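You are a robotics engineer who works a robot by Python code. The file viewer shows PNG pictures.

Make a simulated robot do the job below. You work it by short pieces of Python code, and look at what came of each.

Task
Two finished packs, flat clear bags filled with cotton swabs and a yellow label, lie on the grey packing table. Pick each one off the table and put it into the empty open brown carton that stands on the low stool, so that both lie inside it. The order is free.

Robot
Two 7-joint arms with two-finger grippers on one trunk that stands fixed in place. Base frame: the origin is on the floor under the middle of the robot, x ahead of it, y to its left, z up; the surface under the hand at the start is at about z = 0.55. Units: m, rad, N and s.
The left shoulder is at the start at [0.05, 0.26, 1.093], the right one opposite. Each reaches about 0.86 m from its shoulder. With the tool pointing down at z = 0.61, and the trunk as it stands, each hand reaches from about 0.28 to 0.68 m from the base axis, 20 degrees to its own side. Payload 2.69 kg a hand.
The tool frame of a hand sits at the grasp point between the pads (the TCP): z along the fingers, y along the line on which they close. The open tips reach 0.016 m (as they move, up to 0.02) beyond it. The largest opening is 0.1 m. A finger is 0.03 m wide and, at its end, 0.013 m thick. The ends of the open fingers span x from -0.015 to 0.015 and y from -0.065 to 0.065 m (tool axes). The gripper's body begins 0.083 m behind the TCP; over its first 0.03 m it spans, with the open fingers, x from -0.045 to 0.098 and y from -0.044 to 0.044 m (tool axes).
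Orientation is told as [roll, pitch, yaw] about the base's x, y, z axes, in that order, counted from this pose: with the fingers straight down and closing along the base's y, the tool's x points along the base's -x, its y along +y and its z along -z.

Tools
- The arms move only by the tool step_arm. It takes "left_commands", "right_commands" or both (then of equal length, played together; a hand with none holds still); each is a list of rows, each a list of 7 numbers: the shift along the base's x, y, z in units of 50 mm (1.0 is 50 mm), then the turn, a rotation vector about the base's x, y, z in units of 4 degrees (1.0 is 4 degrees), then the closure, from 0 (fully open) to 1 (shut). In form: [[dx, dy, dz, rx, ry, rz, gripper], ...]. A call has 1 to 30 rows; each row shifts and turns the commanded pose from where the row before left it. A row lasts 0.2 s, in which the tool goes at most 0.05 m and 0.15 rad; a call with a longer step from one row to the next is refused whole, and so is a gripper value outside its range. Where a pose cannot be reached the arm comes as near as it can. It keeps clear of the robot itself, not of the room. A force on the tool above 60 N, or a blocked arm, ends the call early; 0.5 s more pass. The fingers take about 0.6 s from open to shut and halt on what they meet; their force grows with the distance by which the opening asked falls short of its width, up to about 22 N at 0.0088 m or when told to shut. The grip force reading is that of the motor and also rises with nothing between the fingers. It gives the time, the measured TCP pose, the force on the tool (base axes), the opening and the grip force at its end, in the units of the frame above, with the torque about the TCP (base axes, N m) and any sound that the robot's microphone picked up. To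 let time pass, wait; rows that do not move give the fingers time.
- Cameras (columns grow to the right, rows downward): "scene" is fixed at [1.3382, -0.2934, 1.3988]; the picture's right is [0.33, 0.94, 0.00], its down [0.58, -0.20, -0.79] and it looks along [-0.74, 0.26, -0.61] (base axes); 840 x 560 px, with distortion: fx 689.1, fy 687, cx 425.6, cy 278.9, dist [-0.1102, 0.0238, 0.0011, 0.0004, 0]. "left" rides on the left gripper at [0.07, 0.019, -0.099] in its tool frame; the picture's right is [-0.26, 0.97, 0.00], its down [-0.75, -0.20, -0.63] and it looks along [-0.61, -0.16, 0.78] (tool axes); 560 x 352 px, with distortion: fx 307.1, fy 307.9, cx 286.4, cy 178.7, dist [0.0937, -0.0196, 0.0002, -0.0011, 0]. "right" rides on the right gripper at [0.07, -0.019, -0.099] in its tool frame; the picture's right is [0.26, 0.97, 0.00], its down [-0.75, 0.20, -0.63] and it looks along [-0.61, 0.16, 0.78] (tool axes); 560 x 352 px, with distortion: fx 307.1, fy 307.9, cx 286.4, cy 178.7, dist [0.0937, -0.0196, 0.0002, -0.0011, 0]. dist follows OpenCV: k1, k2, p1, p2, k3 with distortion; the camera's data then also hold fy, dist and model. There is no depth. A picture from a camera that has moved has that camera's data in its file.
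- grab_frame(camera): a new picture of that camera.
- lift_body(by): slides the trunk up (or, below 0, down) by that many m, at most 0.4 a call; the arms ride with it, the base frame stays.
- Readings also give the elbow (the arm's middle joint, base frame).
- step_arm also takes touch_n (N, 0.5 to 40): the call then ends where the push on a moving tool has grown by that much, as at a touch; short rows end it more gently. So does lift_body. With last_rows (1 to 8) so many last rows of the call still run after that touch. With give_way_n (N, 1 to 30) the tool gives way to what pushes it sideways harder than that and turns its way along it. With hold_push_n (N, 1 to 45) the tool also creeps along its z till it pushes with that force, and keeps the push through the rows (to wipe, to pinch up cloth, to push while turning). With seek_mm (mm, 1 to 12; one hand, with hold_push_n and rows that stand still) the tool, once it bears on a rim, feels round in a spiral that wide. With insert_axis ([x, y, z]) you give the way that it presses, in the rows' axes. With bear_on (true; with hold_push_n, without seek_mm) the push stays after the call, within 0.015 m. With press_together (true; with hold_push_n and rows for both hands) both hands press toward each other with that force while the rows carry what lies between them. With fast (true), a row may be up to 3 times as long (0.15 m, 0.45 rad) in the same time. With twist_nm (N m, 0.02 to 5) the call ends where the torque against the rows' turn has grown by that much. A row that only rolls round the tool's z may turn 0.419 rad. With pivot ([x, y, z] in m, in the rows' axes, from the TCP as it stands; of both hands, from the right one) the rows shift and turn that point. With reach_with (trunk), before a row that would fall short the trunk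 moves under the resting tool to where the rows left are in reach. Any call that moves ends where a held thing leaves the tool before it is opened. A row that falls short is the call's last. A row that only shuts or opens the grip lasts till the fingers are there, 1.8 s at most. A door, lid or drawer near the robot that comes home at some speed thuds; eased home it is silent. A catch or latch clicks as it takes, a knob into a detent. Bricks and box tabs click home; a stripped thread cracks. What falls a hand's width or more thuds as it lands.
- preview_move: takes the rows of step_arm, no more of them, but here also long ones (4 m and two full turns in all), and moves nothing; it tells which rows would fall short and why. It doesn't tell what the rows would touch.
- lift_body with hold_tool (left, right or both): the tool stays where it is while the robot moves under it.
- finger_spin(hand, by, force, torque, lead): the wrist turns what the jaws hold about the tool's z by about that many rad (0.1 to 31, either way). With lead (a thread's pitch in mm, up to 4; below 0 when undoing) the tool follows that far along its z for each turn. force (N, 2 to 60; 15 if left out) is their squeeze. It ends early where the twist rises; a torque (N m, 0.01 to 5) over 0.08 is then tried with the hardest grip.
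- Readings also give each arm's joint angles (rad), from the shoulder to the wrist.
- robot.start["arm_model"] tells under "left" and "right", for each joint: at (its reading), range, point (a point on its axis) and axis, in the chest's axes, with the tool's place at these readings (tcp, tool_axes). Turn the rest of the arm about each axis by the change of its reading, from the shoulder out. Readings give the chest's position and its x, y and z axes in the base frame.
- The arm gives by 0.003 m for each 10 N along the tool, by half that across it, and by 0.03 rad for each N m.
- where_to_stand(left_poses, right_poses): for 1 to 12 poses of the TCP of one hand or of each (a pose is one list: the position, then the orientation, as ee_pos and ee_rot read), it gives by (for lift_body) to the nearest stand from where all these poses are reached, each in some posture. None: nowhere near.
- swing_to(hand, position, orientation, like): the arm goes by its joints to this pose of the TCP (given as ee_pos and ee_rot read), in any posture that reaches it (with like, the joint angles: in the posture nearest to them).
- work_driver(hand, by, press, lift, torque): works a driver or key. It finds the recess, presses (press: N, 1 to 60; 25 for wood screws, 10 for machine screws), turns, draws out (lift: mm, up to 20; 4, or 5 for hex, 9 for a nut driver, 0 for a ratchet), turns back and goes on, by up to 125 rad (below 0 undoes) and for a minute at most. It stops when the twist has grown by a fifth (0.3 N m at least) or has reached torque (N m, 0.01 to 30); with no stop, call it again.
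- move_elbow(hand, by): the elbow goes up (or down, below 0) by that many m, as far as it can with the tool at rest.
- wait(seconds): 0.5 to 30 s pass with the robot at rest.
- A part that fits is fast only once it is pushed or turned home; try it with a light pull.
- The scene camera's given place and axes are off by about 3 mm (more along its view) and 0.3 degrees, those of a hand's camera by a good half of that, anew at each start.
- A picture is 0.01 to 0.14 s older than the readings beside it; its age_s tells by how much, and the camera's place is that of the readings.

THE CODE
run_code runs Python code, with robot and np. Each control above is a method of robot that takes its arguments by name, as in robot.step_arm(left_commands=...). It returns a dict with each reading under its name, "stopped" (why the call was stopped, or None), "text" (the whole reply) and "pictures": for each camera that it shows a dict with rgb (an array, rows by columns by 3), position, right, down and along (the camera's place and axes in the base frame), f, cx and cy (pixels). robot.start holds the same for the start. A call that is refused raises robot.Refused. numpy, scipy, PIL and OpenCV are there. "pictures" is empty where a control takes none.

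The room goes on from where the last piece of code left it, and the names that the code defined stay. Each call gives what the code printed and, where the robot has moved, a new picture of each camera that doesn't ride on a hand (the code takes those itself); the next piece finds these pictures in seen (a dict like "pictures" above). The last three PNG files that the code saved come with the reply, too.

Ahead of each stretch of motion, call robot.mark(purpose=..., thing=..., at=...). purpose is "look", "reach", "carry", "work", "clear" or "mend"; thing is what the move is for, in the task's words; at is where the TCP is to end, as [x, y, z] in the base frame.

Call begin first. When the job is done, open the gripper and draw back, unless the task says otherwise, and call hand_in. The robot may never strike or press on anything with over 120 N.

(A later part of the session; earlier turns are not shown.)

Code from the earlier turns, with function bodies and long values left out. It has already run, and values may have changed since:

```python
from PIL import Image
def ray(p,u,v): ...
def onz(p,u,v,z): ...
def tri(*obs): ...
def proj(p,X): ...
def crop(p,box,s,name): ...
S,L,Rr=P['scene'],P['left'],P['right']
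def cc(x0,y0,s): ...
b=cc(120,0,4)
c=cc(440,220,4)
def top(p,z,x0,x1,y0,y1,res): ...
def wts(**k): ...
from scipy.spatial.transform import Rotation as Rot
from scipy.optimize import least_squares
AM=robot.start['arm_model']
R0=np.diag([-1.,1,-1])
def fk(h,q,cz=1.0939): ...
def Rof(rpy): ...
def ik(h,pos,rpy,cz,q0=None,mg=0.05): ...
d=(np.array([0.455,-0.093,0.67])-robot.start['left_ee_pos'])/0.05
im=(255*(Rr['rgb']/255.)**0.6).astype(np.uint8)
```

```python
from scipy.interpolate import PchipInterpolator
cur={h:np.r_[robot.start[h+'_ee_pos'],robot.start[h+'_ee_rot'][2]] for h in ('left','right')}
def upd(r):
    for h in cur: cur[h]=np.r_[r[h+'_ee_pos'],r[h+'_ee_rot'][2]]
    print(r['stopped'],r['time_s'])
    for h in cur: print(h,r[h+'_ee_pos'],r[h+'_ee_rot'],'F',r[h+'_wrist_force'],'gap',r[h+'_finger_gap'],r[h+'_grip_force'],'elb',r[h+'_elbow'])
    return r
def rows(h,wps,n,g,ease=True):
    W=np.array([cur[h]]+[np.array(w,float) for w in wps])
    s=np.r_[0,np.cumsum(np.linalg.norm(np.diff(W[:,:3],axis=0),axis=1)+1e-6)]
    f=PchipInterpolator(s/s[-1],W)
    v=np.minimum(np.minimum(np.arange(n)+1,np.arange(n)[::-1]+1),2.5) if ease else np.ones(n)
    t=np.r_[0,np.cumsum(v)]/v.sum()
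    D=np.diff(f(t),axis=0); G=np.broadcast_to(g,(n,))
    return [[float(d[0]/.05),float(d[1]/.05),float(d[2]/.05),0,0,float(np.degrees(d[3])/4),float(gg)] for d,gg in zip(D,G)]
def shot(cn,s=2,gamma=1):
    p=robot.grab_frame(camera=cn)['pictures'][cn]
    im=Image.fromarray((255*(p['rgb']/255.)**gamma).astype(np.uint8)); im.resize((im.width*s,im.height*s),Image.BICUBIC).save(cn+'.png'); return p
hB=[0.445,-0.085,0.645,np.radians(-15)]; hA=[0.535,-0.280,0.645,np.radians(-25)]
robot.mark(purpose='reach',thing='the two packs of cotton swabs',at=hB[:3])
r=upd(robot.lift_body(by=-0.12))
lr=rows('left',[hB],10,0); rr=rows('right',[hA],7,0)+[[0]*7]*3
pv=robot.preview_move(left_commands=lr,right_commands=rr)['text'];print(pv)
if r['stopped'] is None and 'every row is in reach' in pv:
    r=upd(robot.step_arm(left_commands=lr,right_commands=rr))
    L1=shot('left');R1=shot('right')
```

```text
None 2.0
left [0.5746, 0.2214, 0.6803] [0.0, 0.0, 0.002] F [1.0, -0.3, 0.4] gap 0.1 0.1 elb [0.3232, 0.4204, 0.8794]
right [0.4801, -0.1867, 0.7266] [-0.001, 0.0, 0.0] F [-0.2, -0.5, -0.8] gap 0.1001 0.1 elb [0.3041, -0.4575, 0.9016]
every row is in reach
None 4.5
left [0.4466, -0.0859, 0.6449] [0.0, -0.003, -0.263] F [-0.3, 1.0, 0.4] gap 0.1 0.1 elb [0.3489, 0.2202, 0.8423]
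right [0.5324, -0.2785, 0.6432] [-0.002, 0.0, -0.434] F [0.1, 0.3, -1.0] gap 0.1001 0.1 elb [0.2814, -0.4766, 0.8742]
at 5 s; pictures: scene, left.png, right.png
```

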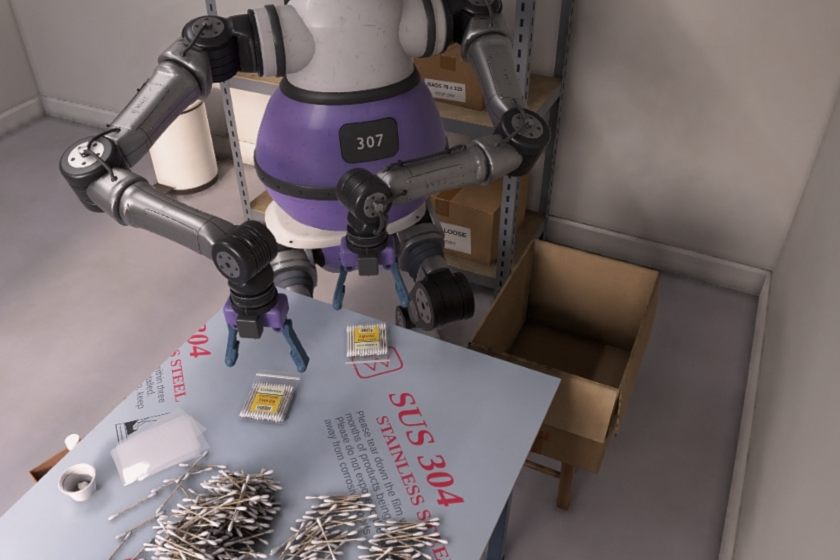

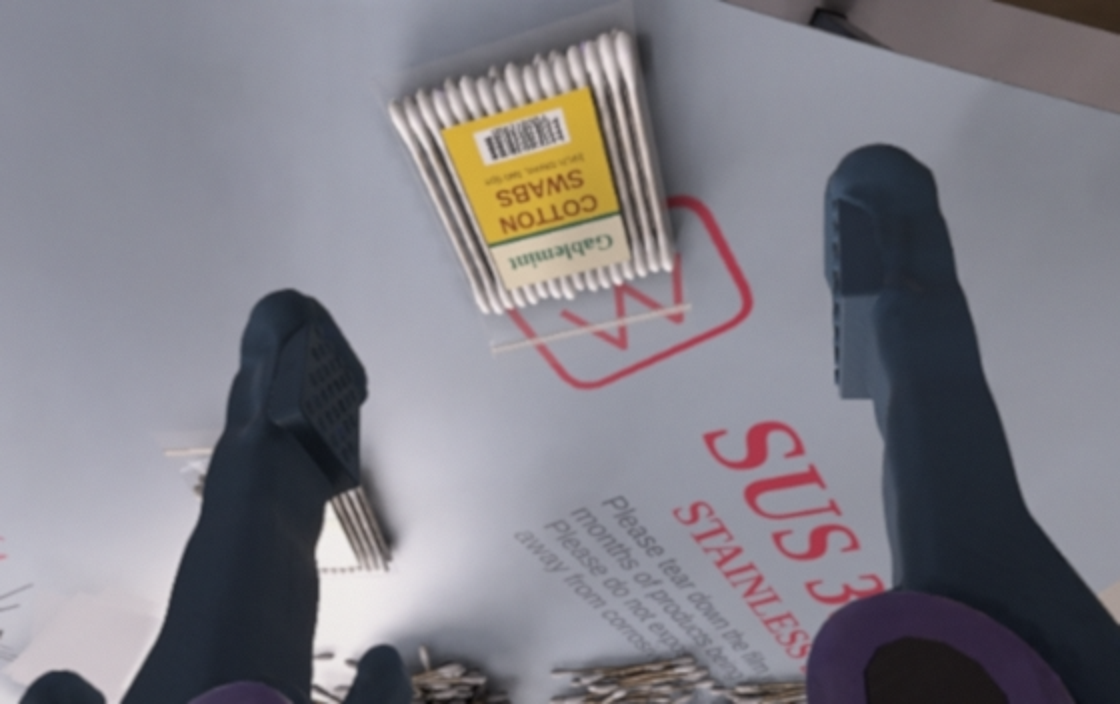

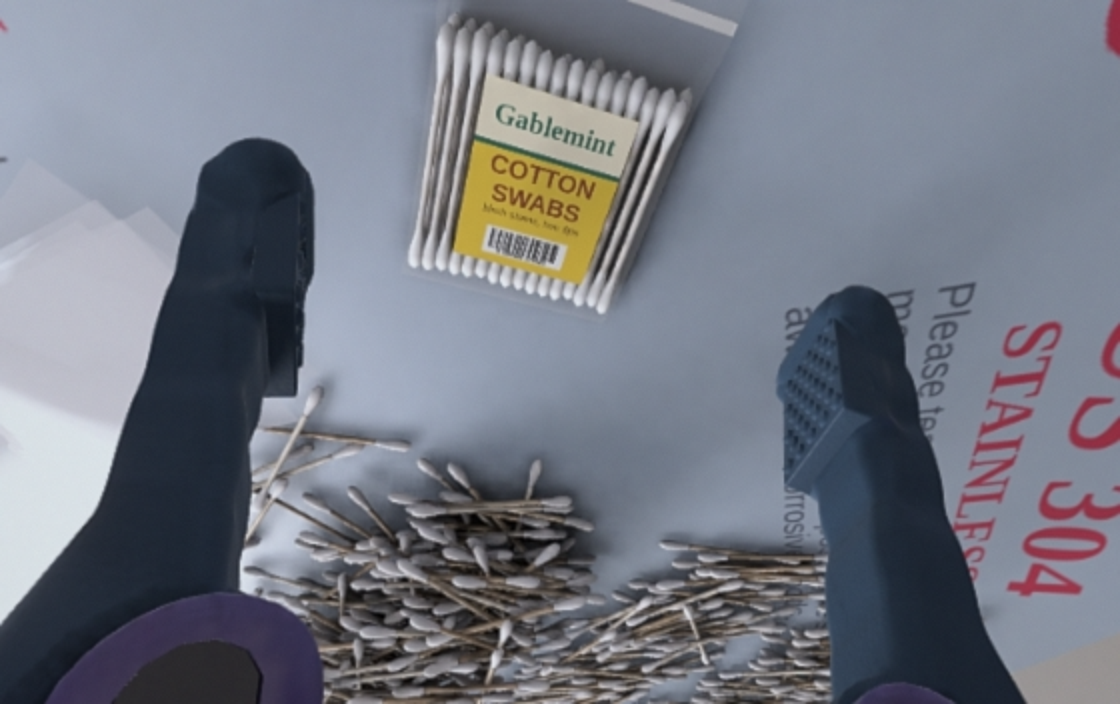

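```python
h2=cc(0,0,2)
print('W1',tri((L1,*h2(624,348)),(Rr,*b(875,266))),'W2',tri((L1,*h2(681,322)),(Rr,*b(946,283))))
print('Blab',tri((L1,*h2(507,290)),(Rr,*b(877,78))),tri((L1,*h2(632,260)),(Rr,*b(1003,155))))
print('Bzip',tri((L1,*h2(491,351)),(Rr,*b(768,133))),tri((L1,*h2(690,306)),(Rr,*b(982,268))))
for pr,pb in [((487,74),(228,12)),((639,122),(371,127)),((581,285),(272,282)),((453,251),(133,175))]:
    print('Alab',tri((R1,*h2(*pr)),(Rr,*b(*pb))))
print('P',tri((R1,*h2(974,284)),(L1,*h2(618,497)),(Rr,*h2(577,230))))
for nm,p,pts in [('B',L1,[(387,102),(629,29),(675,270),(482,315)]),('A',R1,[(440,20),(693,94),(607,315),(407,267)]),('Bl',L1,[(442,130),(588,86),(632,260),(507,290)]),('Al',R1,[(487,74),(639,122),(581,285),(453,251)])]:
  for z in (0.561,0.565):
    Q=np.array([onz(p,*h2(*q),z) for q in pts]); e=(Q[3]-Q[0]+Q[2]-Q[1])/2; w=(Q[1]-Q[0]+Q[2]-Q[3])/2
    print(nm,Q.mean(0),np.linalg.norm(e).round(4),np.linalg.norm(w).round(4),np.degrees(np.arctan2(e[1],e[0])).round(1),np.degrees(np.arctan2(-w[0],w[1])).round(1))
Image.fromarray(np.hstack([top(L1,0.561,0.375,0.535,-0.17,-0.01,0.00025),top(R1,0.561,0.465,0.625,-0.365,-0.205,0.00025)[:640]][:1]+[])).save('a.png')
Image.fromarray(top(R1,0.561,0.465,0.625,-0.365,-0.205,0.00025)).save('b.png')
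```

```text
W1 (array([ 0.5259, -0.1076,  0.5508]), [0.0011868276626191482, 0.0011868276626190559]) W2 (array([ 0.5258, -0.0832,  0.55  ]), [0.0016171408198580642, 0.0016171408198578055])
Blab (array([ 0.4754, -0.1285,  0.5601]), [0.0009781818269525356, 0.0009781818269525865]) (array([ 0.4855, -0.0854,  0.5607]), [0.0020007685793934087, 0.00200076857939345])
Bzip (array([ 0.498 , -0.1525,  0.5544]), [0.001581974293975281, 0.0015819742939753387]) (array([ 0.5169, -0.0763,  0.5557]), [0.0013178801311081725, 0.0013178801311080617])
Alab (array([ 0.4941, -0.2905,  0.61  ]), [0.00013878065480822164, 0.0001387806548083398])
Alab (array([ 0.517 , -0.2603,  0.5846]), [0.00036800974713376727, 0.0003680097471336251])
Alab (array([ 0.569 , -0.2846,  0.5744]), [0.001133618427307565, 0.0011336184273076744])
Alab (array([ 0.552 , -0.3235,  0.5698]), [0.0015645515477176286, 0.0015645515477176832])
P (array([ 0.6045, -0.1511,  0.5543]), [0.0008169259818458634, 0.0008049293059277223, 0.0014652783029313586])
B [ 0.4528 -0.0979  0.561 ] 0.0753 0.0701 -14.8 -14.6
B [ 0.4513 -0.0968  0.565 ] 0.0737 0.0686 -14.8 -14.6
A [ 0.5406 -0.2927  0.561 ] 0.0769 0.0707 -26.3 -25.3
A [ 0.5389 -0.2921  0.565 ] 0.0752 0.0691 -26.3 -25.3
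Bl [ 0.454 -0.099  0.561] 0.0569 0.0445 -14.4 -14.3
Bl [ 0.4525 -0.0979  0.565 ] 0.0556 0.0435 -14.4 -14.3
Al [ 0.541 -0.292  0.561] 0.0569 0.0445 -26.8 -26.8
Al [ 0.5393 -0.2914  0.565 ] 0.0556 0.0435 -26.8 -26.8
at 5 s; pictures: a.png, b.png
```

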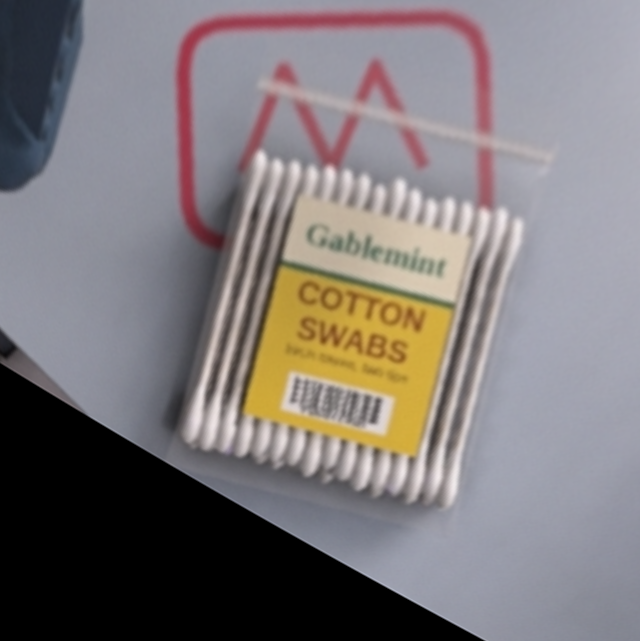

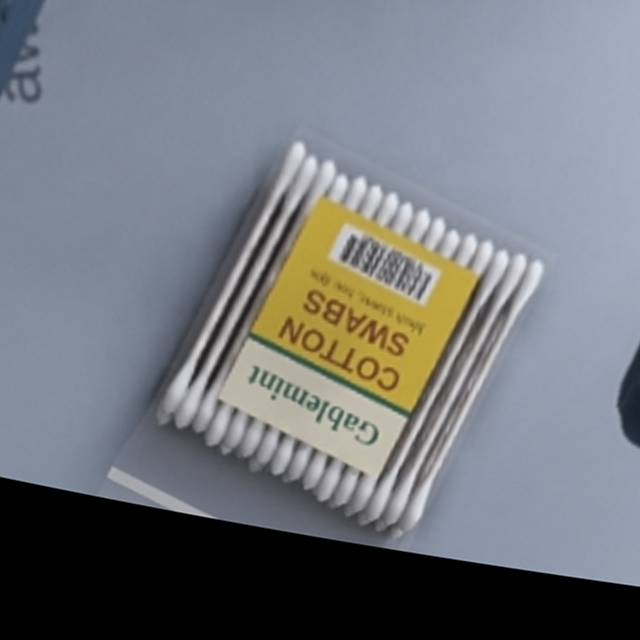

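```python
gB=np.array([0.453,-0.098,0.5695,np.radians(-14.5)]); gA=np.array([0.540,-0.292,0.5695,np.radians(-26.5)])
up=lambda p,dz:np.array(p)+[0,0,dz,0]
robot.mark(purpose='reach',thing='the two packs of cotton swabs',at=list(gB[:3]))
r=upd(robot.step_arm(left_commands=rows('left',[up(gB,.035),up(gB,.009)],5,0),right_commands=rows('right',[up(gA,.035),up(gA,.009)],5,0)))
r=upd(robot.step_arm(left_commands=rows('left',[gB],2,0),right_commands=rows('right',[gA],2,0),touch_n=4))
L2=shot('left');R2=shot('right')
```

```text
None 6.0
left [0.452, -0.0975, 0.5772] [-0.002, -0.002, -0.254] F [0.0, 0.2, 0.0] gap 0.1 0.1 elb [0.3369, 0.2, 0.8147]
right [0.5416, -0.2917, 0.5794] [-0.001, 0.0, -0.463] F [-0.2, -0.5, -0.3] gap 0.1001 0.1 elb [0.2787, -0.4648, 0.8535]
None 6.8
left [0.4542, -0.0977, 0.5706] [-0.002, -0.002, -0.254] F [0.4, 0.0, 0.9] gap 0.1 0.2 elb [0.3321, 0.1976, 0.8121]
right [0.5391, -0.2916, 0.5693] [-0.001, 0.0, -0.463] F [0.3, 0.2, -0.4] gap 0.1001 0.1 elb [0.281, -0.4635, 0.8481]
at 7 s; pictures: scene, left.png, right.png
```

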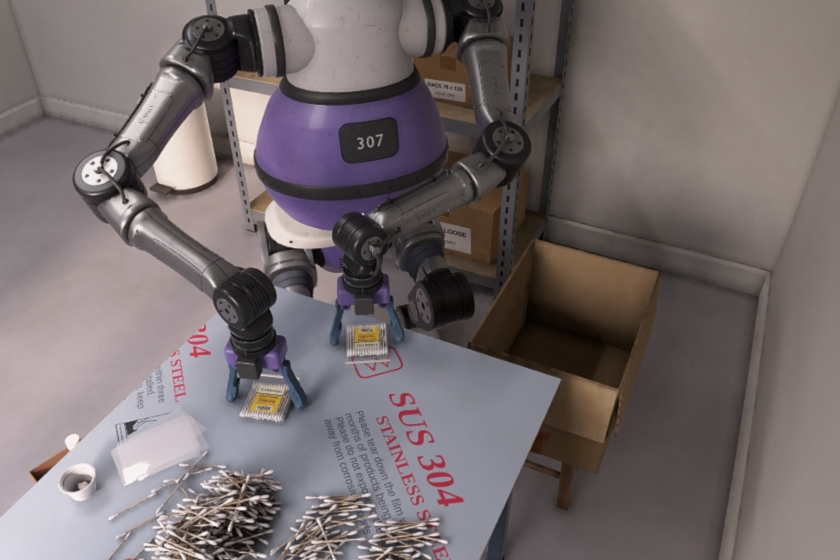

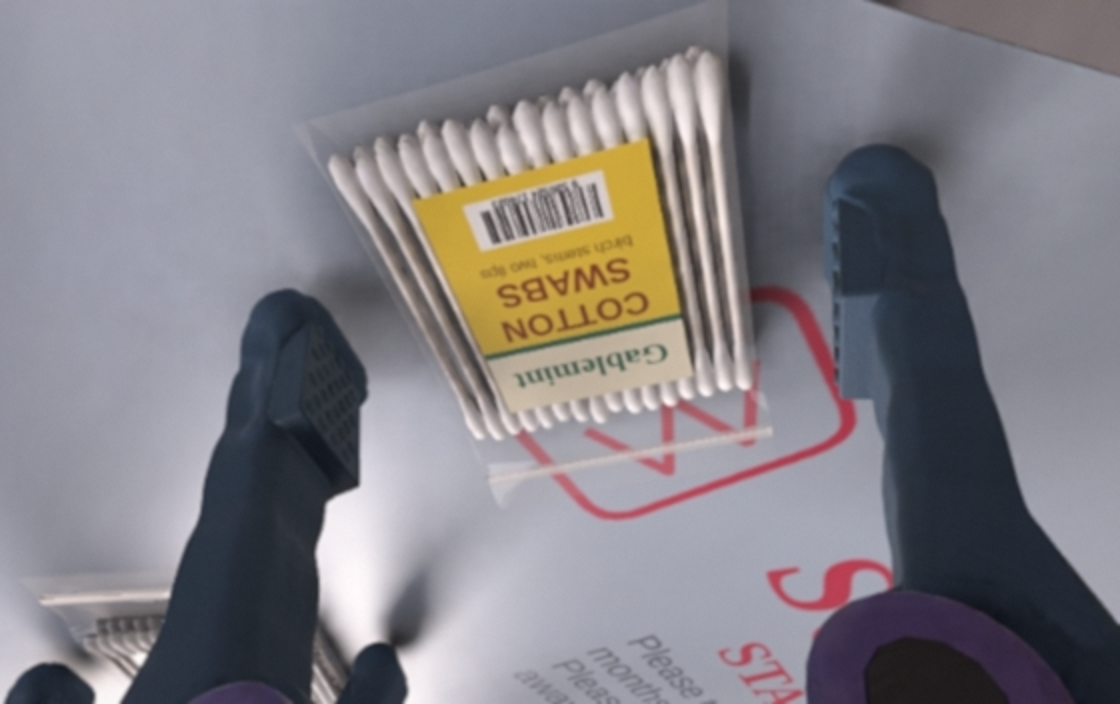

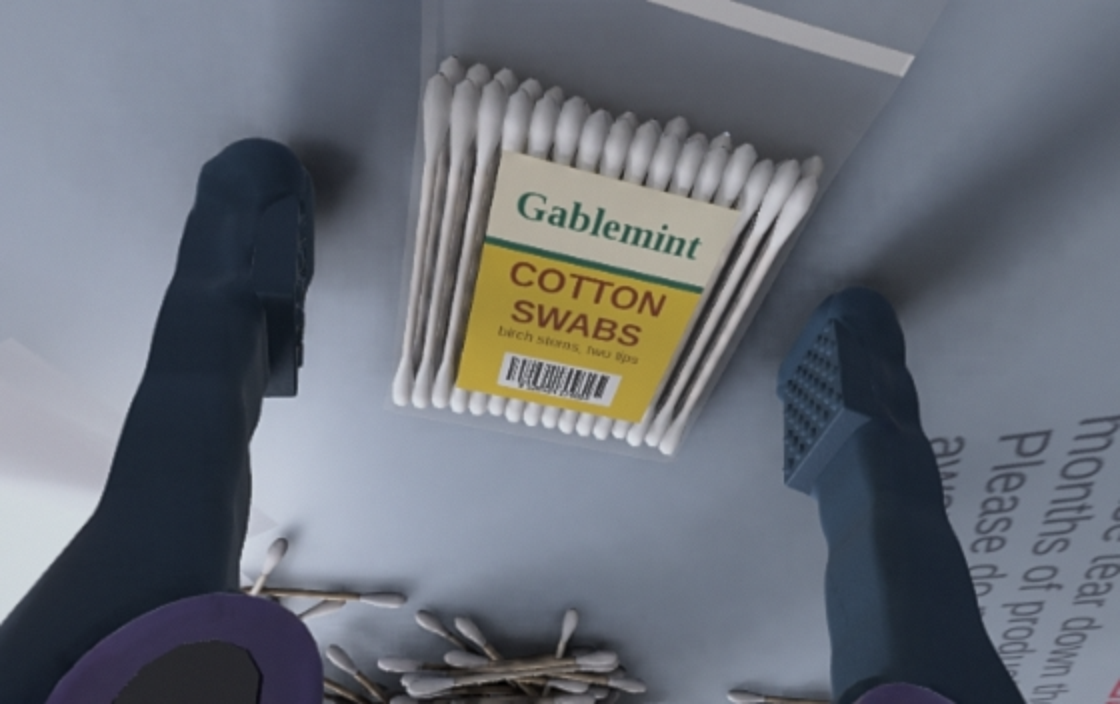

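```python
print(tri((L2,*h2(669,474)),(L1,*h2(624,348))),tri((L2,*h2(750,443)),(L1,*h2(681,322))),tri((L2,*h2(646,636)),(L1,*h2(618,497))))
for p2,p1 in zip([(414,201),(648,139),(693,377),(511,413)],[(442,130),(588,86),(632,260),(507,290)]): print(tri((L2,*h2(*p2)),(L1,*h2(*p1))))
for p2,p1 in zip([(503,150),(742,210),(639,423),(456,387)],[(487,74),(639,122),(581,285),(453,251)]): print(tri((R2,*h2(*p2)),(R1,*h2(*p1))))
```

```text
(array([ 0.5259, -0.1065,  0.5524]), [1.080576944582162e-05, 1.0805769445817914e-05]) (array([ 0.5267, -0.0821,  0.5508]), [8.524386955126442e-05, 8.52438695512418e-05]) (array([ 0.6078, -0.1523,  0.5516]), [0.0005279106747872383, 0.0005279106747872279])
(array([ 0.4216, -0.1146,  0.5577]), [0.0001744077970739278, 0.00017440779707397766])
(array([ 0.4313, -0.0701,  0.5625]), [0.00028399735073760695, 0.0002839973507376304])
(array([ 0.4871, -0.0843,  0.5612]), [2.8572414409455546e-05, 2.8572414409481845e-05])
(array([ 0.4759, -0.1278,  0.561 ]), [2.215762395959886e-05, 2.2157623959609232e-05])
(array([ 0.5065, -0.2998,  0.5579]), [0.00022137763174518137, 0.00022137763174513096])
(array([ 0.5252, -0.2591,  0.5614]), [0.00029654143204446525, 0.000296541432044415])
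(array([ 0.5763, -0.2849,  0.5614]), [6.458640143256881e-05, 6.458640143252505e-05])
(array([ 0.5554, -0.3243,  0.5626]), [0.00018806492507345376, 0.00018806492507355665])
at 7 s; pictures: none, as the robot has not moved
```

```python
G=0.38
r=upd(robot.step_arm(left_commands=[[0,0,0,0,0,0,G]],right_commands=[[0,0,0,0,0,0,G]]))
L3=shot('left');R3=shot('right')
```

```text
None 12.0
left [0.4541, -0.0977, 0.5708] [-0.002, -0.002, -0.254] F [0.1, 0.0, 0.2] gap 0.0621 0.8 elb [0.3321, 0.1976, 0.8121]
right [0.5377, -0.2927, 0.5686] [0.001, -0.002, -0.463] F [0.6, -2.4, 3.1] gap 0.0616 0.2 elb [0.2782, -0.4648, 0.8487]
at 12 s; pictures: scene, left.png, right.png
```

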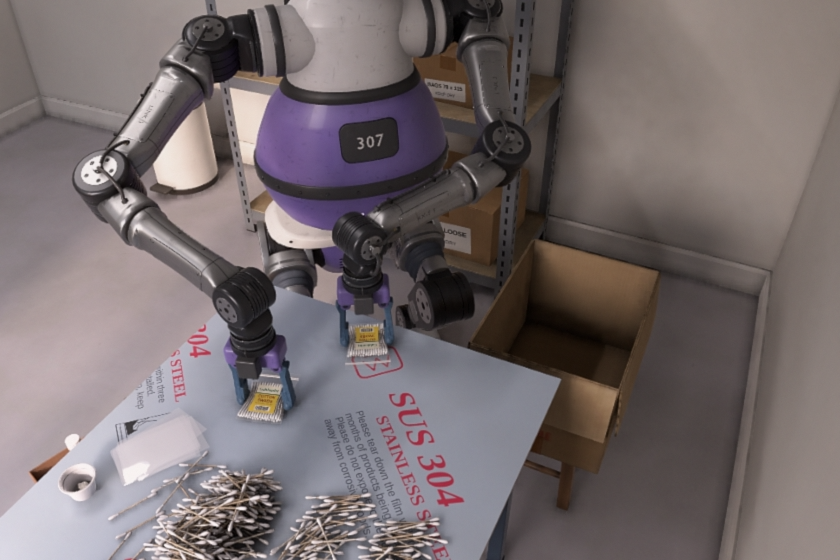

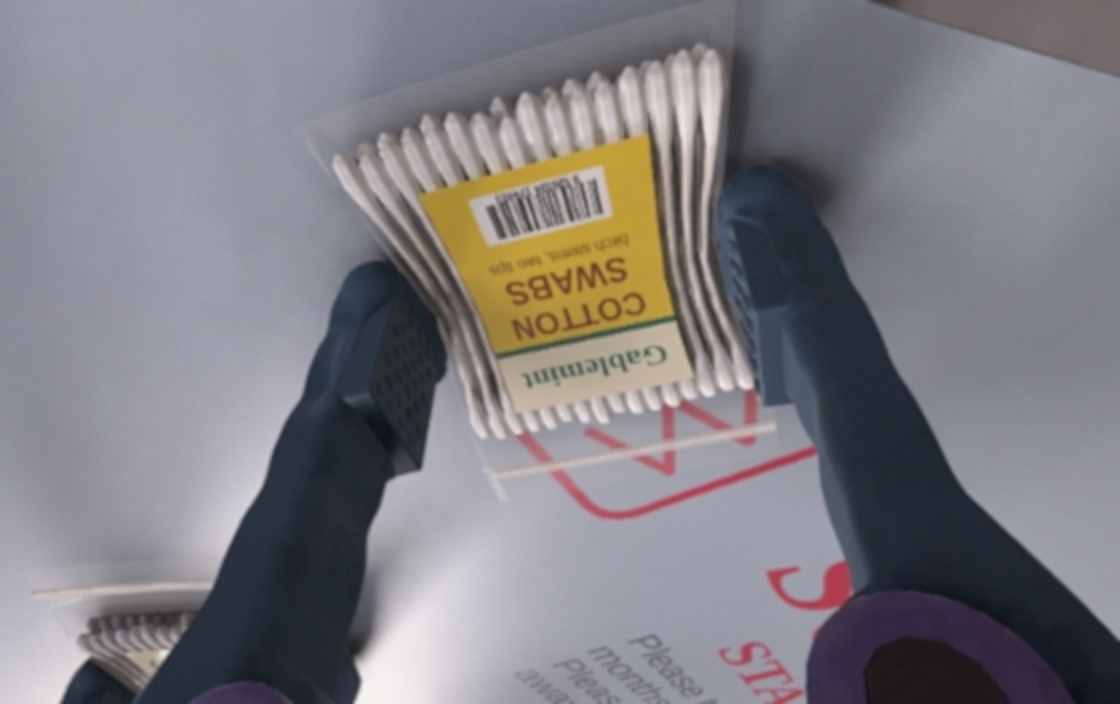

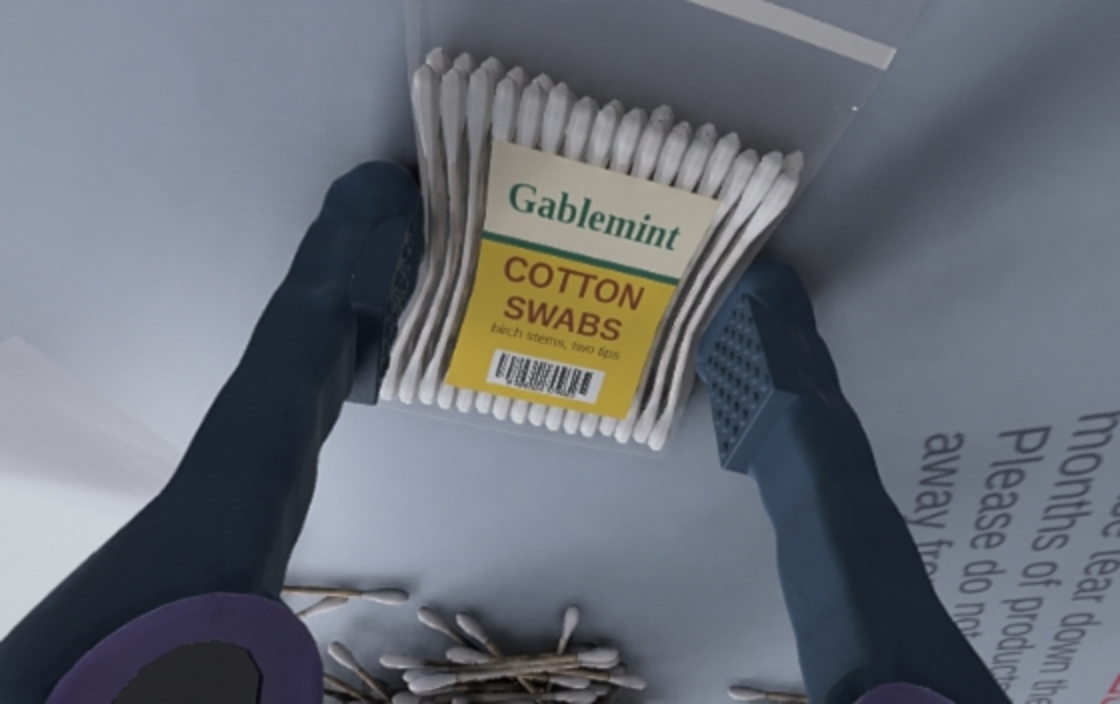

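```python
G=0.44
r=upd(robot.step_arm(left_commands=[[0,0,0,0,0,0,G]],right_commands=[[0,0,0,0,0,0,G]]))
L3=shot('left');R3=shot('right')
```

```text
None 12.6
left [0.454, -0.0978, 0.571] [-0.002, -0.004, -0.254] F [0.0, -0.7, 0.0] gap 0.0556 0.9 elb [0.3321, 0.1976, 0.8121]
right [0.5402, -0.2933, 0.5698] [0.001, -0.002, -0.463] F [-0.6, -0.5, 2.5] gap 0.0568 1.6 elb [0.2782, -0.4648, 0.8487]
at 13 s; pictures: scene, left.png, right.png
```

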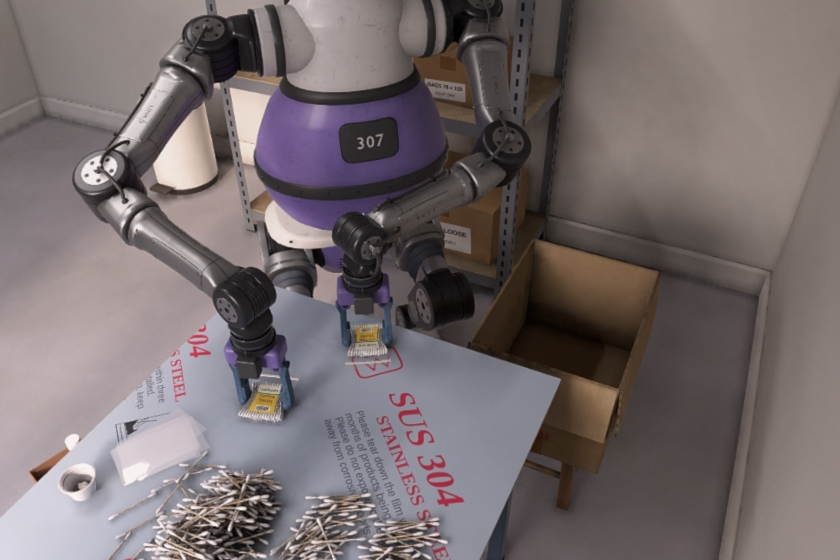

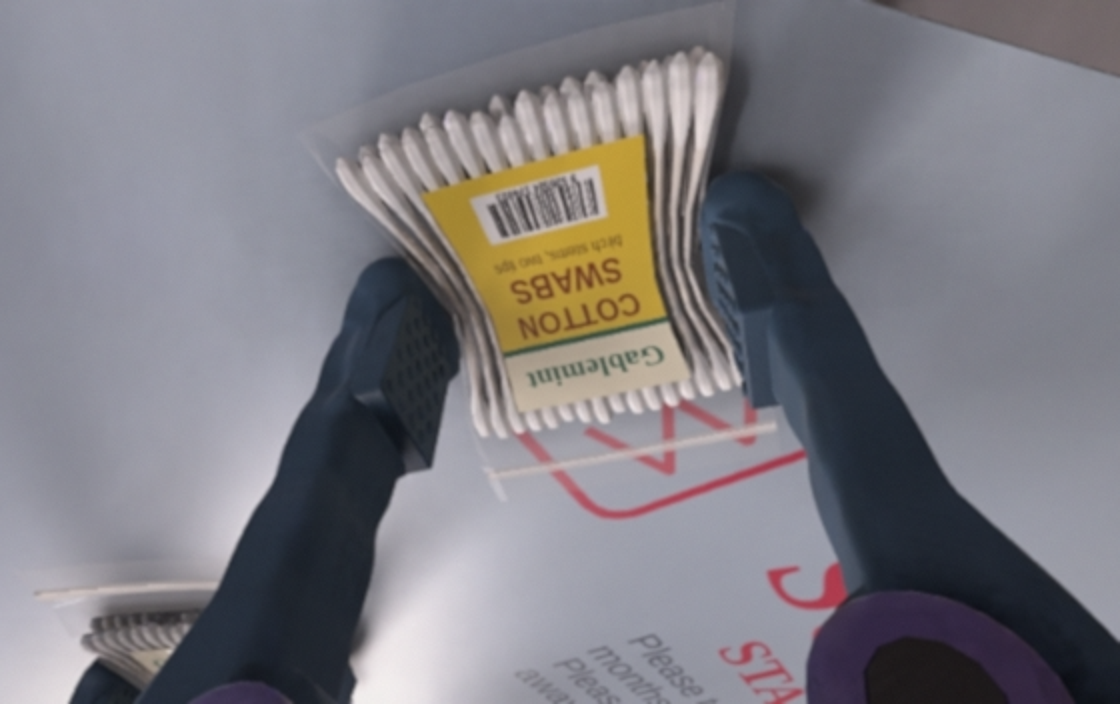

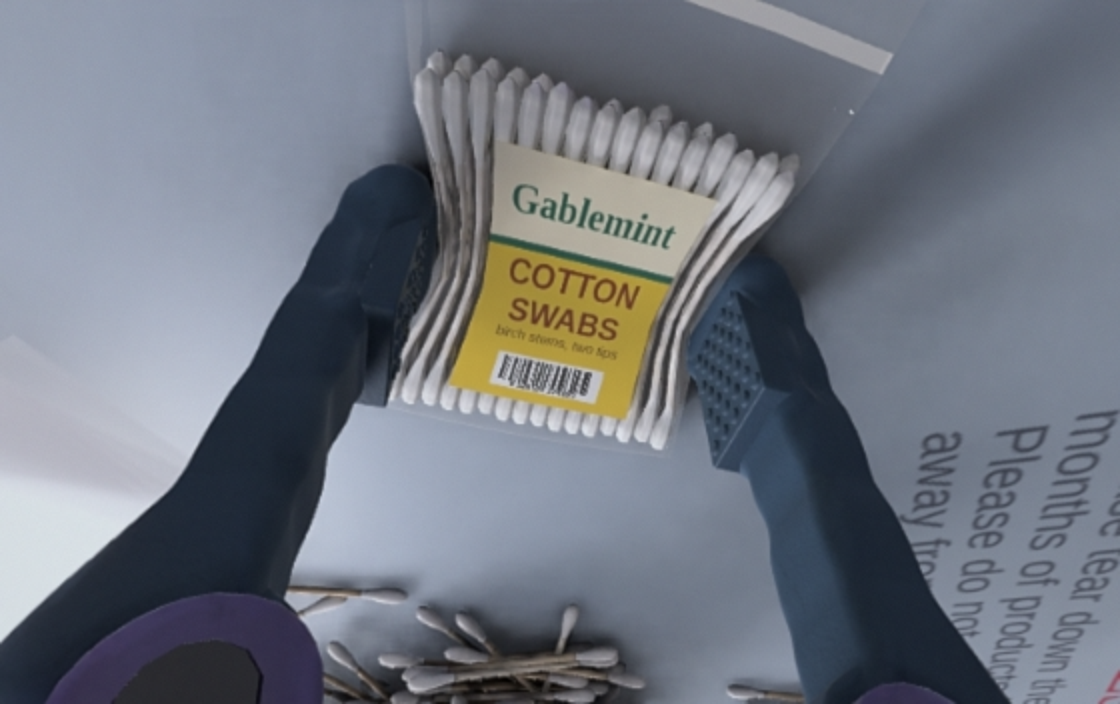

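```python
robot.mark(purpose='carry',thing='the two packs of cotton swabs',at=list(up(gB,.05)[:3]))
r=upd(robot.step_arm(left_commands=rows('left',[up(cur['left'],.05)],4,G),right_commands=rows('right',[up(cur['right'],.04)],4,G)))
L4=shot('left');R4=shot('right')
```

```text
None 13.9
left [0.4536, -0.0963, 0.6213] [-0.002, -0.004, -0.254] F [0.7, 0.0, -0.4] gap 0.0555 0.0 elb [0.3484, 0.2038, 0.8355]
right [0.5407, -0.2921, 0.6098] [0.001, -0.002, -0.463] F [-0.1, 1.0, 0.4] gap 0.0558 0.6 elb [0.2802, -0.4739, 0.8643]
at 14 s; pictures: scene, left.png, right.png
```

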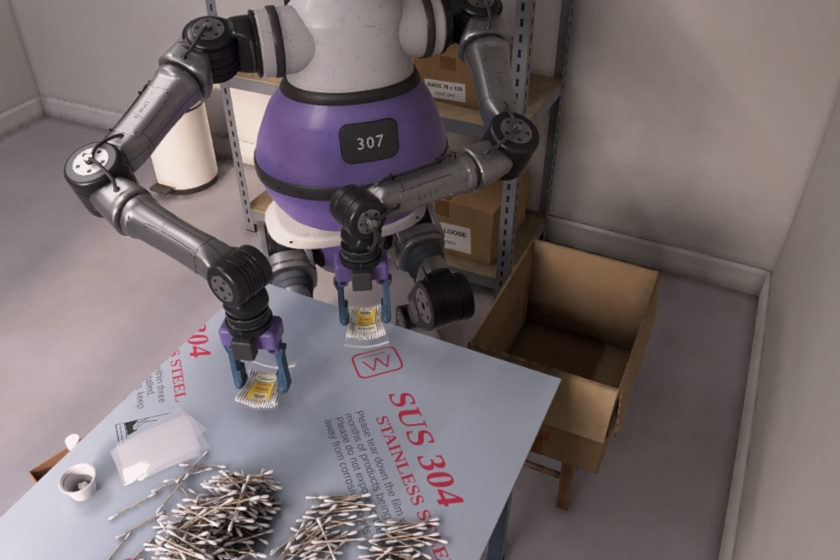

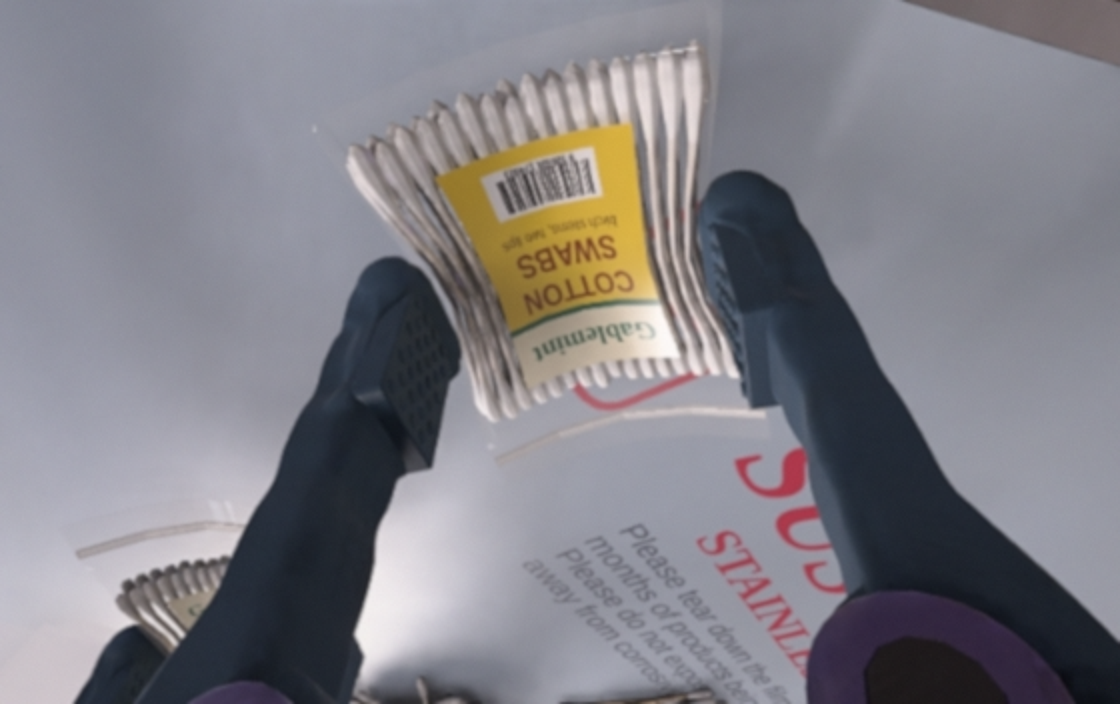

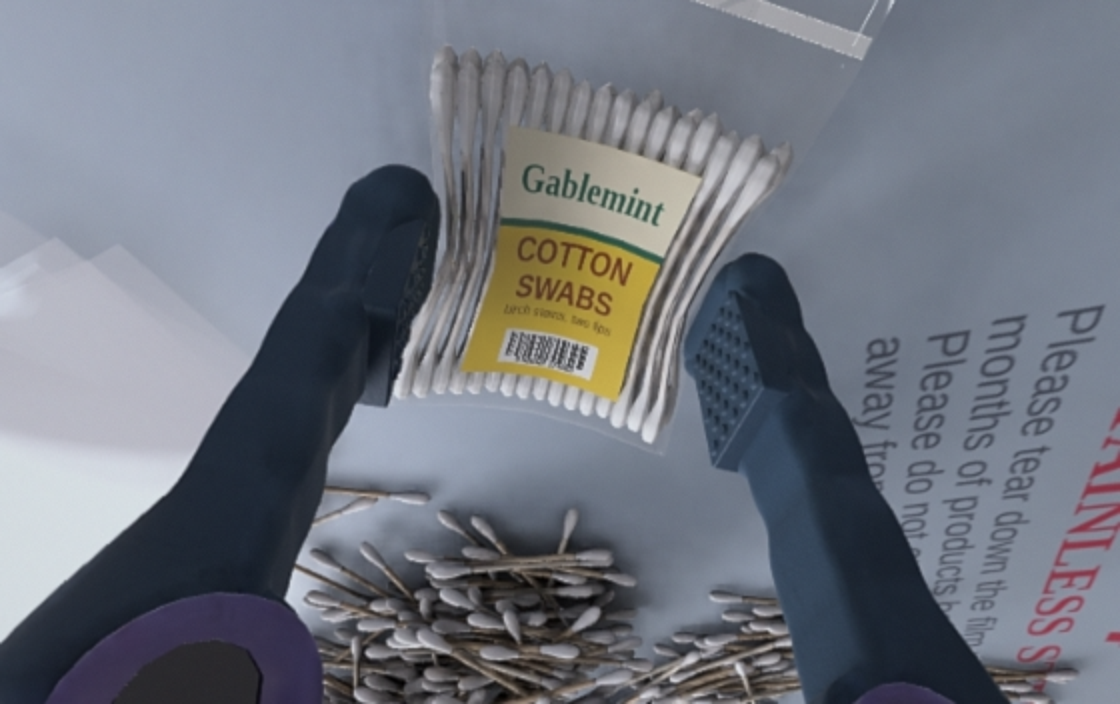

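```python
p1=np.array([0.452,0.362,0.61,np.radians(-10)]); tA=np.array([0.548,-0.04,0.5725,np.radians(-24)])
lr=rows('left',[[0.535,0.015,0.625,np.radians(-14)],[0.555,0.13,0.625,np.radians(-13)],[0.52,0.245,0.62,np.radians(-11.5)],p1],18,G)
rr=rows('right',[[0.544,-0.17,0.61,np.radians(-25)],[0.548,-0.06,0.598,np.radians(-24)],up(tA,0.008),tA],18,G)
pv=robot.preview_move(left_commands=lr,right_commands=rr)['text'];print(pv)
if 'every row is in reach' in pv:
    robot.mark(purpose='carry',thing='first pack to the carton, second pack into the left hand\'s reach',at=list(p1[:3]))
    r=upd(robot.step_arm(left_commands=lr,right_commands=rr))
    L5=shot('left',gamma=0.7);R5=shot('right')
```

```text
every row is in reach
None 18.0
left [0.452, 0.3601, 0.6102] [-0.002, 0.0, -0.172] F [0.4, 0.3, 0.3] gap 0.0555 0.2 elb [0.1971, 0.5414, 0.8808]
right [0.5465, -0.041, 0.5729] [0.003, -0.003, -0.42] F [0.7, -0.5, 0.2] gap 0.0558 0.8 elb [0.3464, -0.2862, 0.8345]
at 18 s; pictures: scene, left.png, right.png
```

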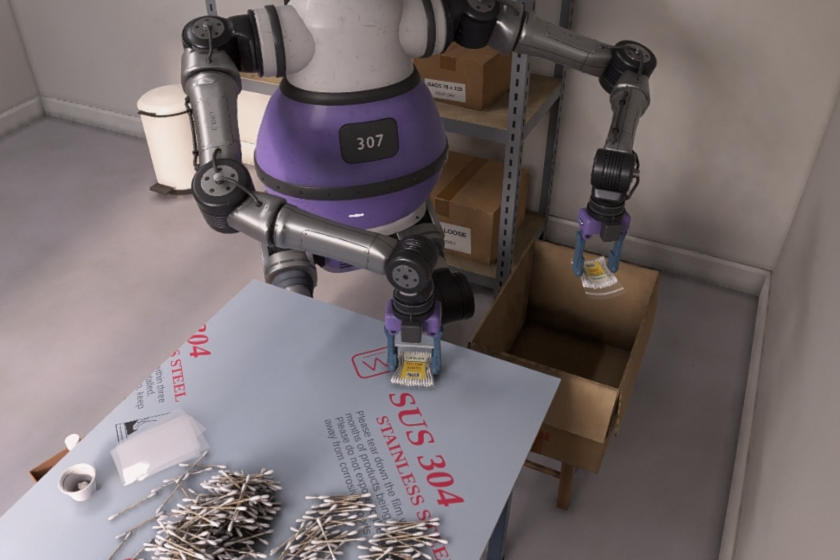

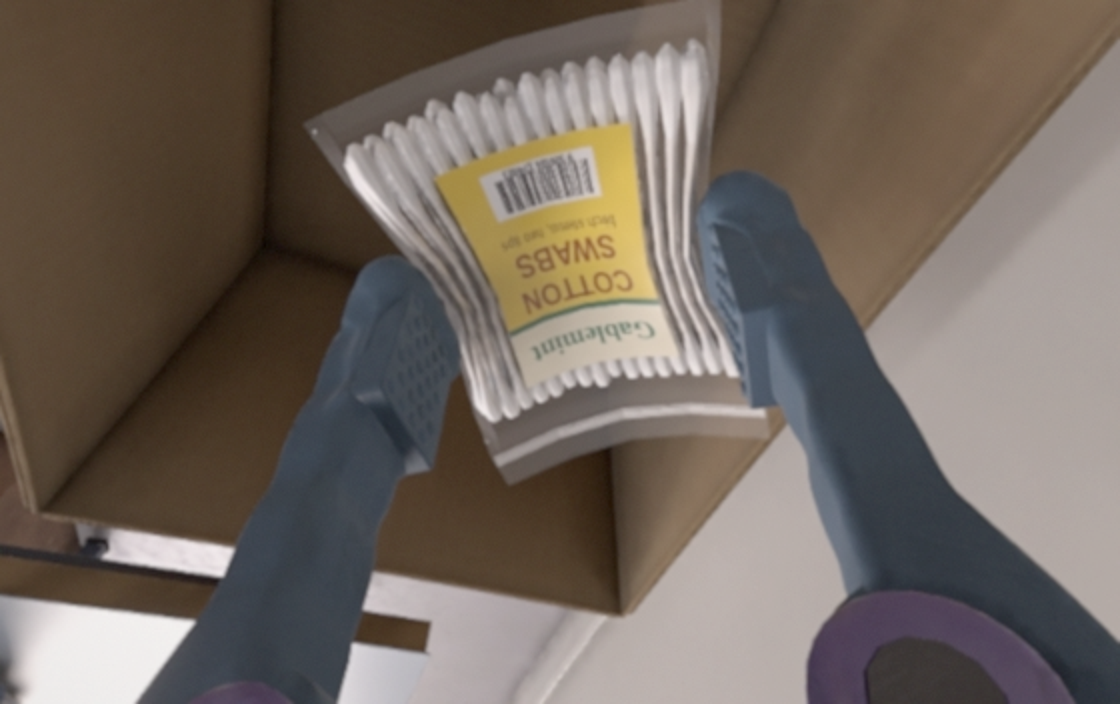

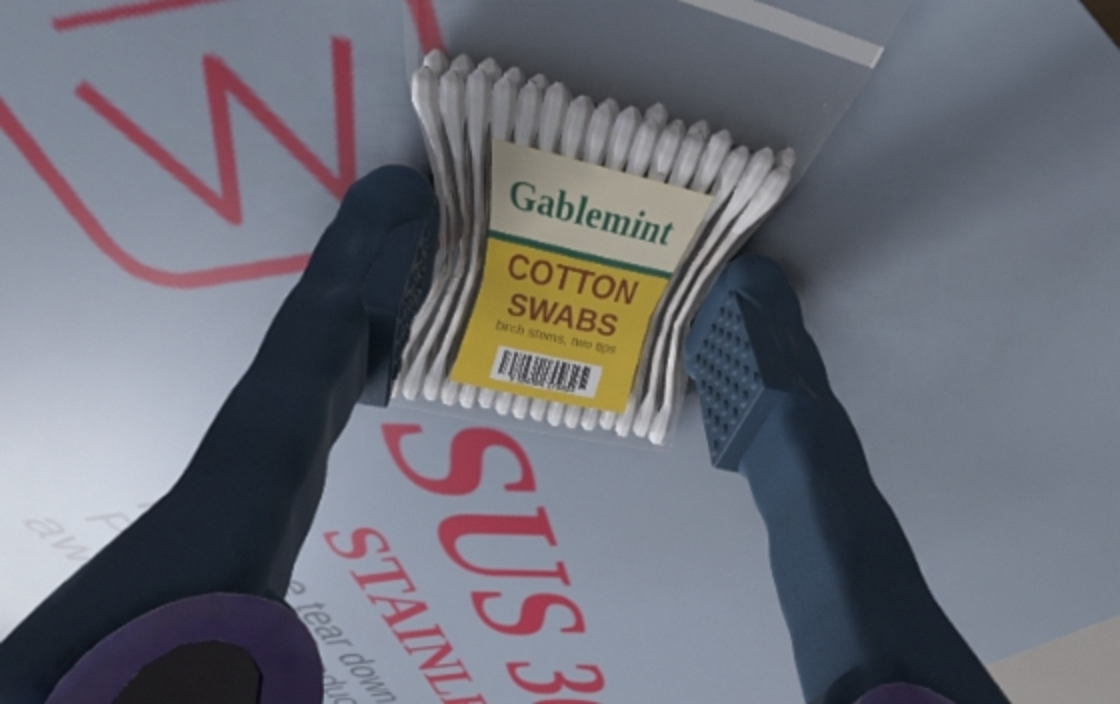

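```python
c1=tri((L5,*h2(36,512)),(Rr,482,74),(S,*c(124,492)));c2=tri((L5,*h2(624,613)),(L,354,101),(Rr,507,206));print(c1,c2)
for z in (0.28,0.29,0.30,0.31,0.32): print(z,onz(L5,*h2(266,246),z))
print(tri((L,335,40),(S,*c(630,1015))))
q=r['left_joint angles'];cz=r['chest position'][2];print(q,cz)
for z in (0.5,0.4,0.325):
    print(ik('left',[0.452,0.362,z],[0,0,np.radians(-10)],cz,q))
```

```text
(array([0.496 , 0.0871, 0.5323]), [0.00205591037979297, 0.004318528921057066, 0.004810811962062154]) (array([0.6932, 0.2793, 0.53  ]), [0.000420159148408312, 0.0009010067968406533, 0.001243297548649502])
0.28 [0.5028 0.0761 0.28  ]
0.29 [0.5001 0.0835 0.29  ]
0.3 [0.4974 0.0908 0.3   ]
0.31 [0.4946 0.0982 0.31  ]
0.32 [0.4919 0.1055 0.32  ]
(array([0.6888, 0.2863, 0.2928]), [0.0024103464445557094, 0.002410346444555733])
[0.983, 1.082, -1.295, 1.77, 1.258, -1.381, 0.506] 0.9733
(array([ 0.84,  0.96, -1.37,  1.54,  1.15, -1.17,  0.46]), 0.0, array([0.206, 0.518, 0.839]), array([0.452, 0.362, 0.705]))
(array([ 0.73,  0.78, -1.4 ,  1.23,  1.12, -0.98,  0.36]), 0.0, array([0.218, 0.479, 0.791]), array([0.452, 0.362, 0.605]))
(array([ 0.66,  0.59, -1.39,  0.86,  1.17, -0.84,  0.19]), 0.0, array([0.228, 0.427, 0.75 ]), array([0.452, 0.362, 0.53 ]))
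at 18 s; pictures: none, as the robot has not moved
```

```python
d1=np.array([0.452,0.360,0.324,np.radians(-10)])
lr=rows('left',[d1],13,G)
rr=[[0,0,0,0,0,0,.25],[0,0,0,0,0,0,.1],[0,0,0,0,0,0,0]]+rows('right',[up(cur['right'],.035),[0.535,-0.11,0.655,-0.38],[0.48,-0.31,0.69,-0.25]],10,0)
pv=robot.preview_move(left_commands=lr,right_commands=rr)['text'];print(pv)
if 'every row is in reach' in pv:
    robot.mark(purpose='carry',thing='first pack of cotton swabs',at=list(d1[:3]))
    r=upd(robot.step_arm(left_commands=lr,right_commands=rr))
    L6=shot('left',gamma=0.7);R6=shot('right')
```

```text
every row is in reach
None 21.2
left [0.4491, 0.3609, 0.3237] [-0.002, 0.002, -0.172] F [-0.7, -0.4, 0.5] gap 0.0555 0.3 elb [0.2293, 0.4259, 0.7511]
right [0.4833, -0.3102, 0.6888] [0.004, 0.004, -0.251] F [0.7, -0.2, -0.8] gap 0.0996 0.0 elb [0.2394, -0.52, 0.8992]
at 22 s; pictures: scene, left.png, right.png
```

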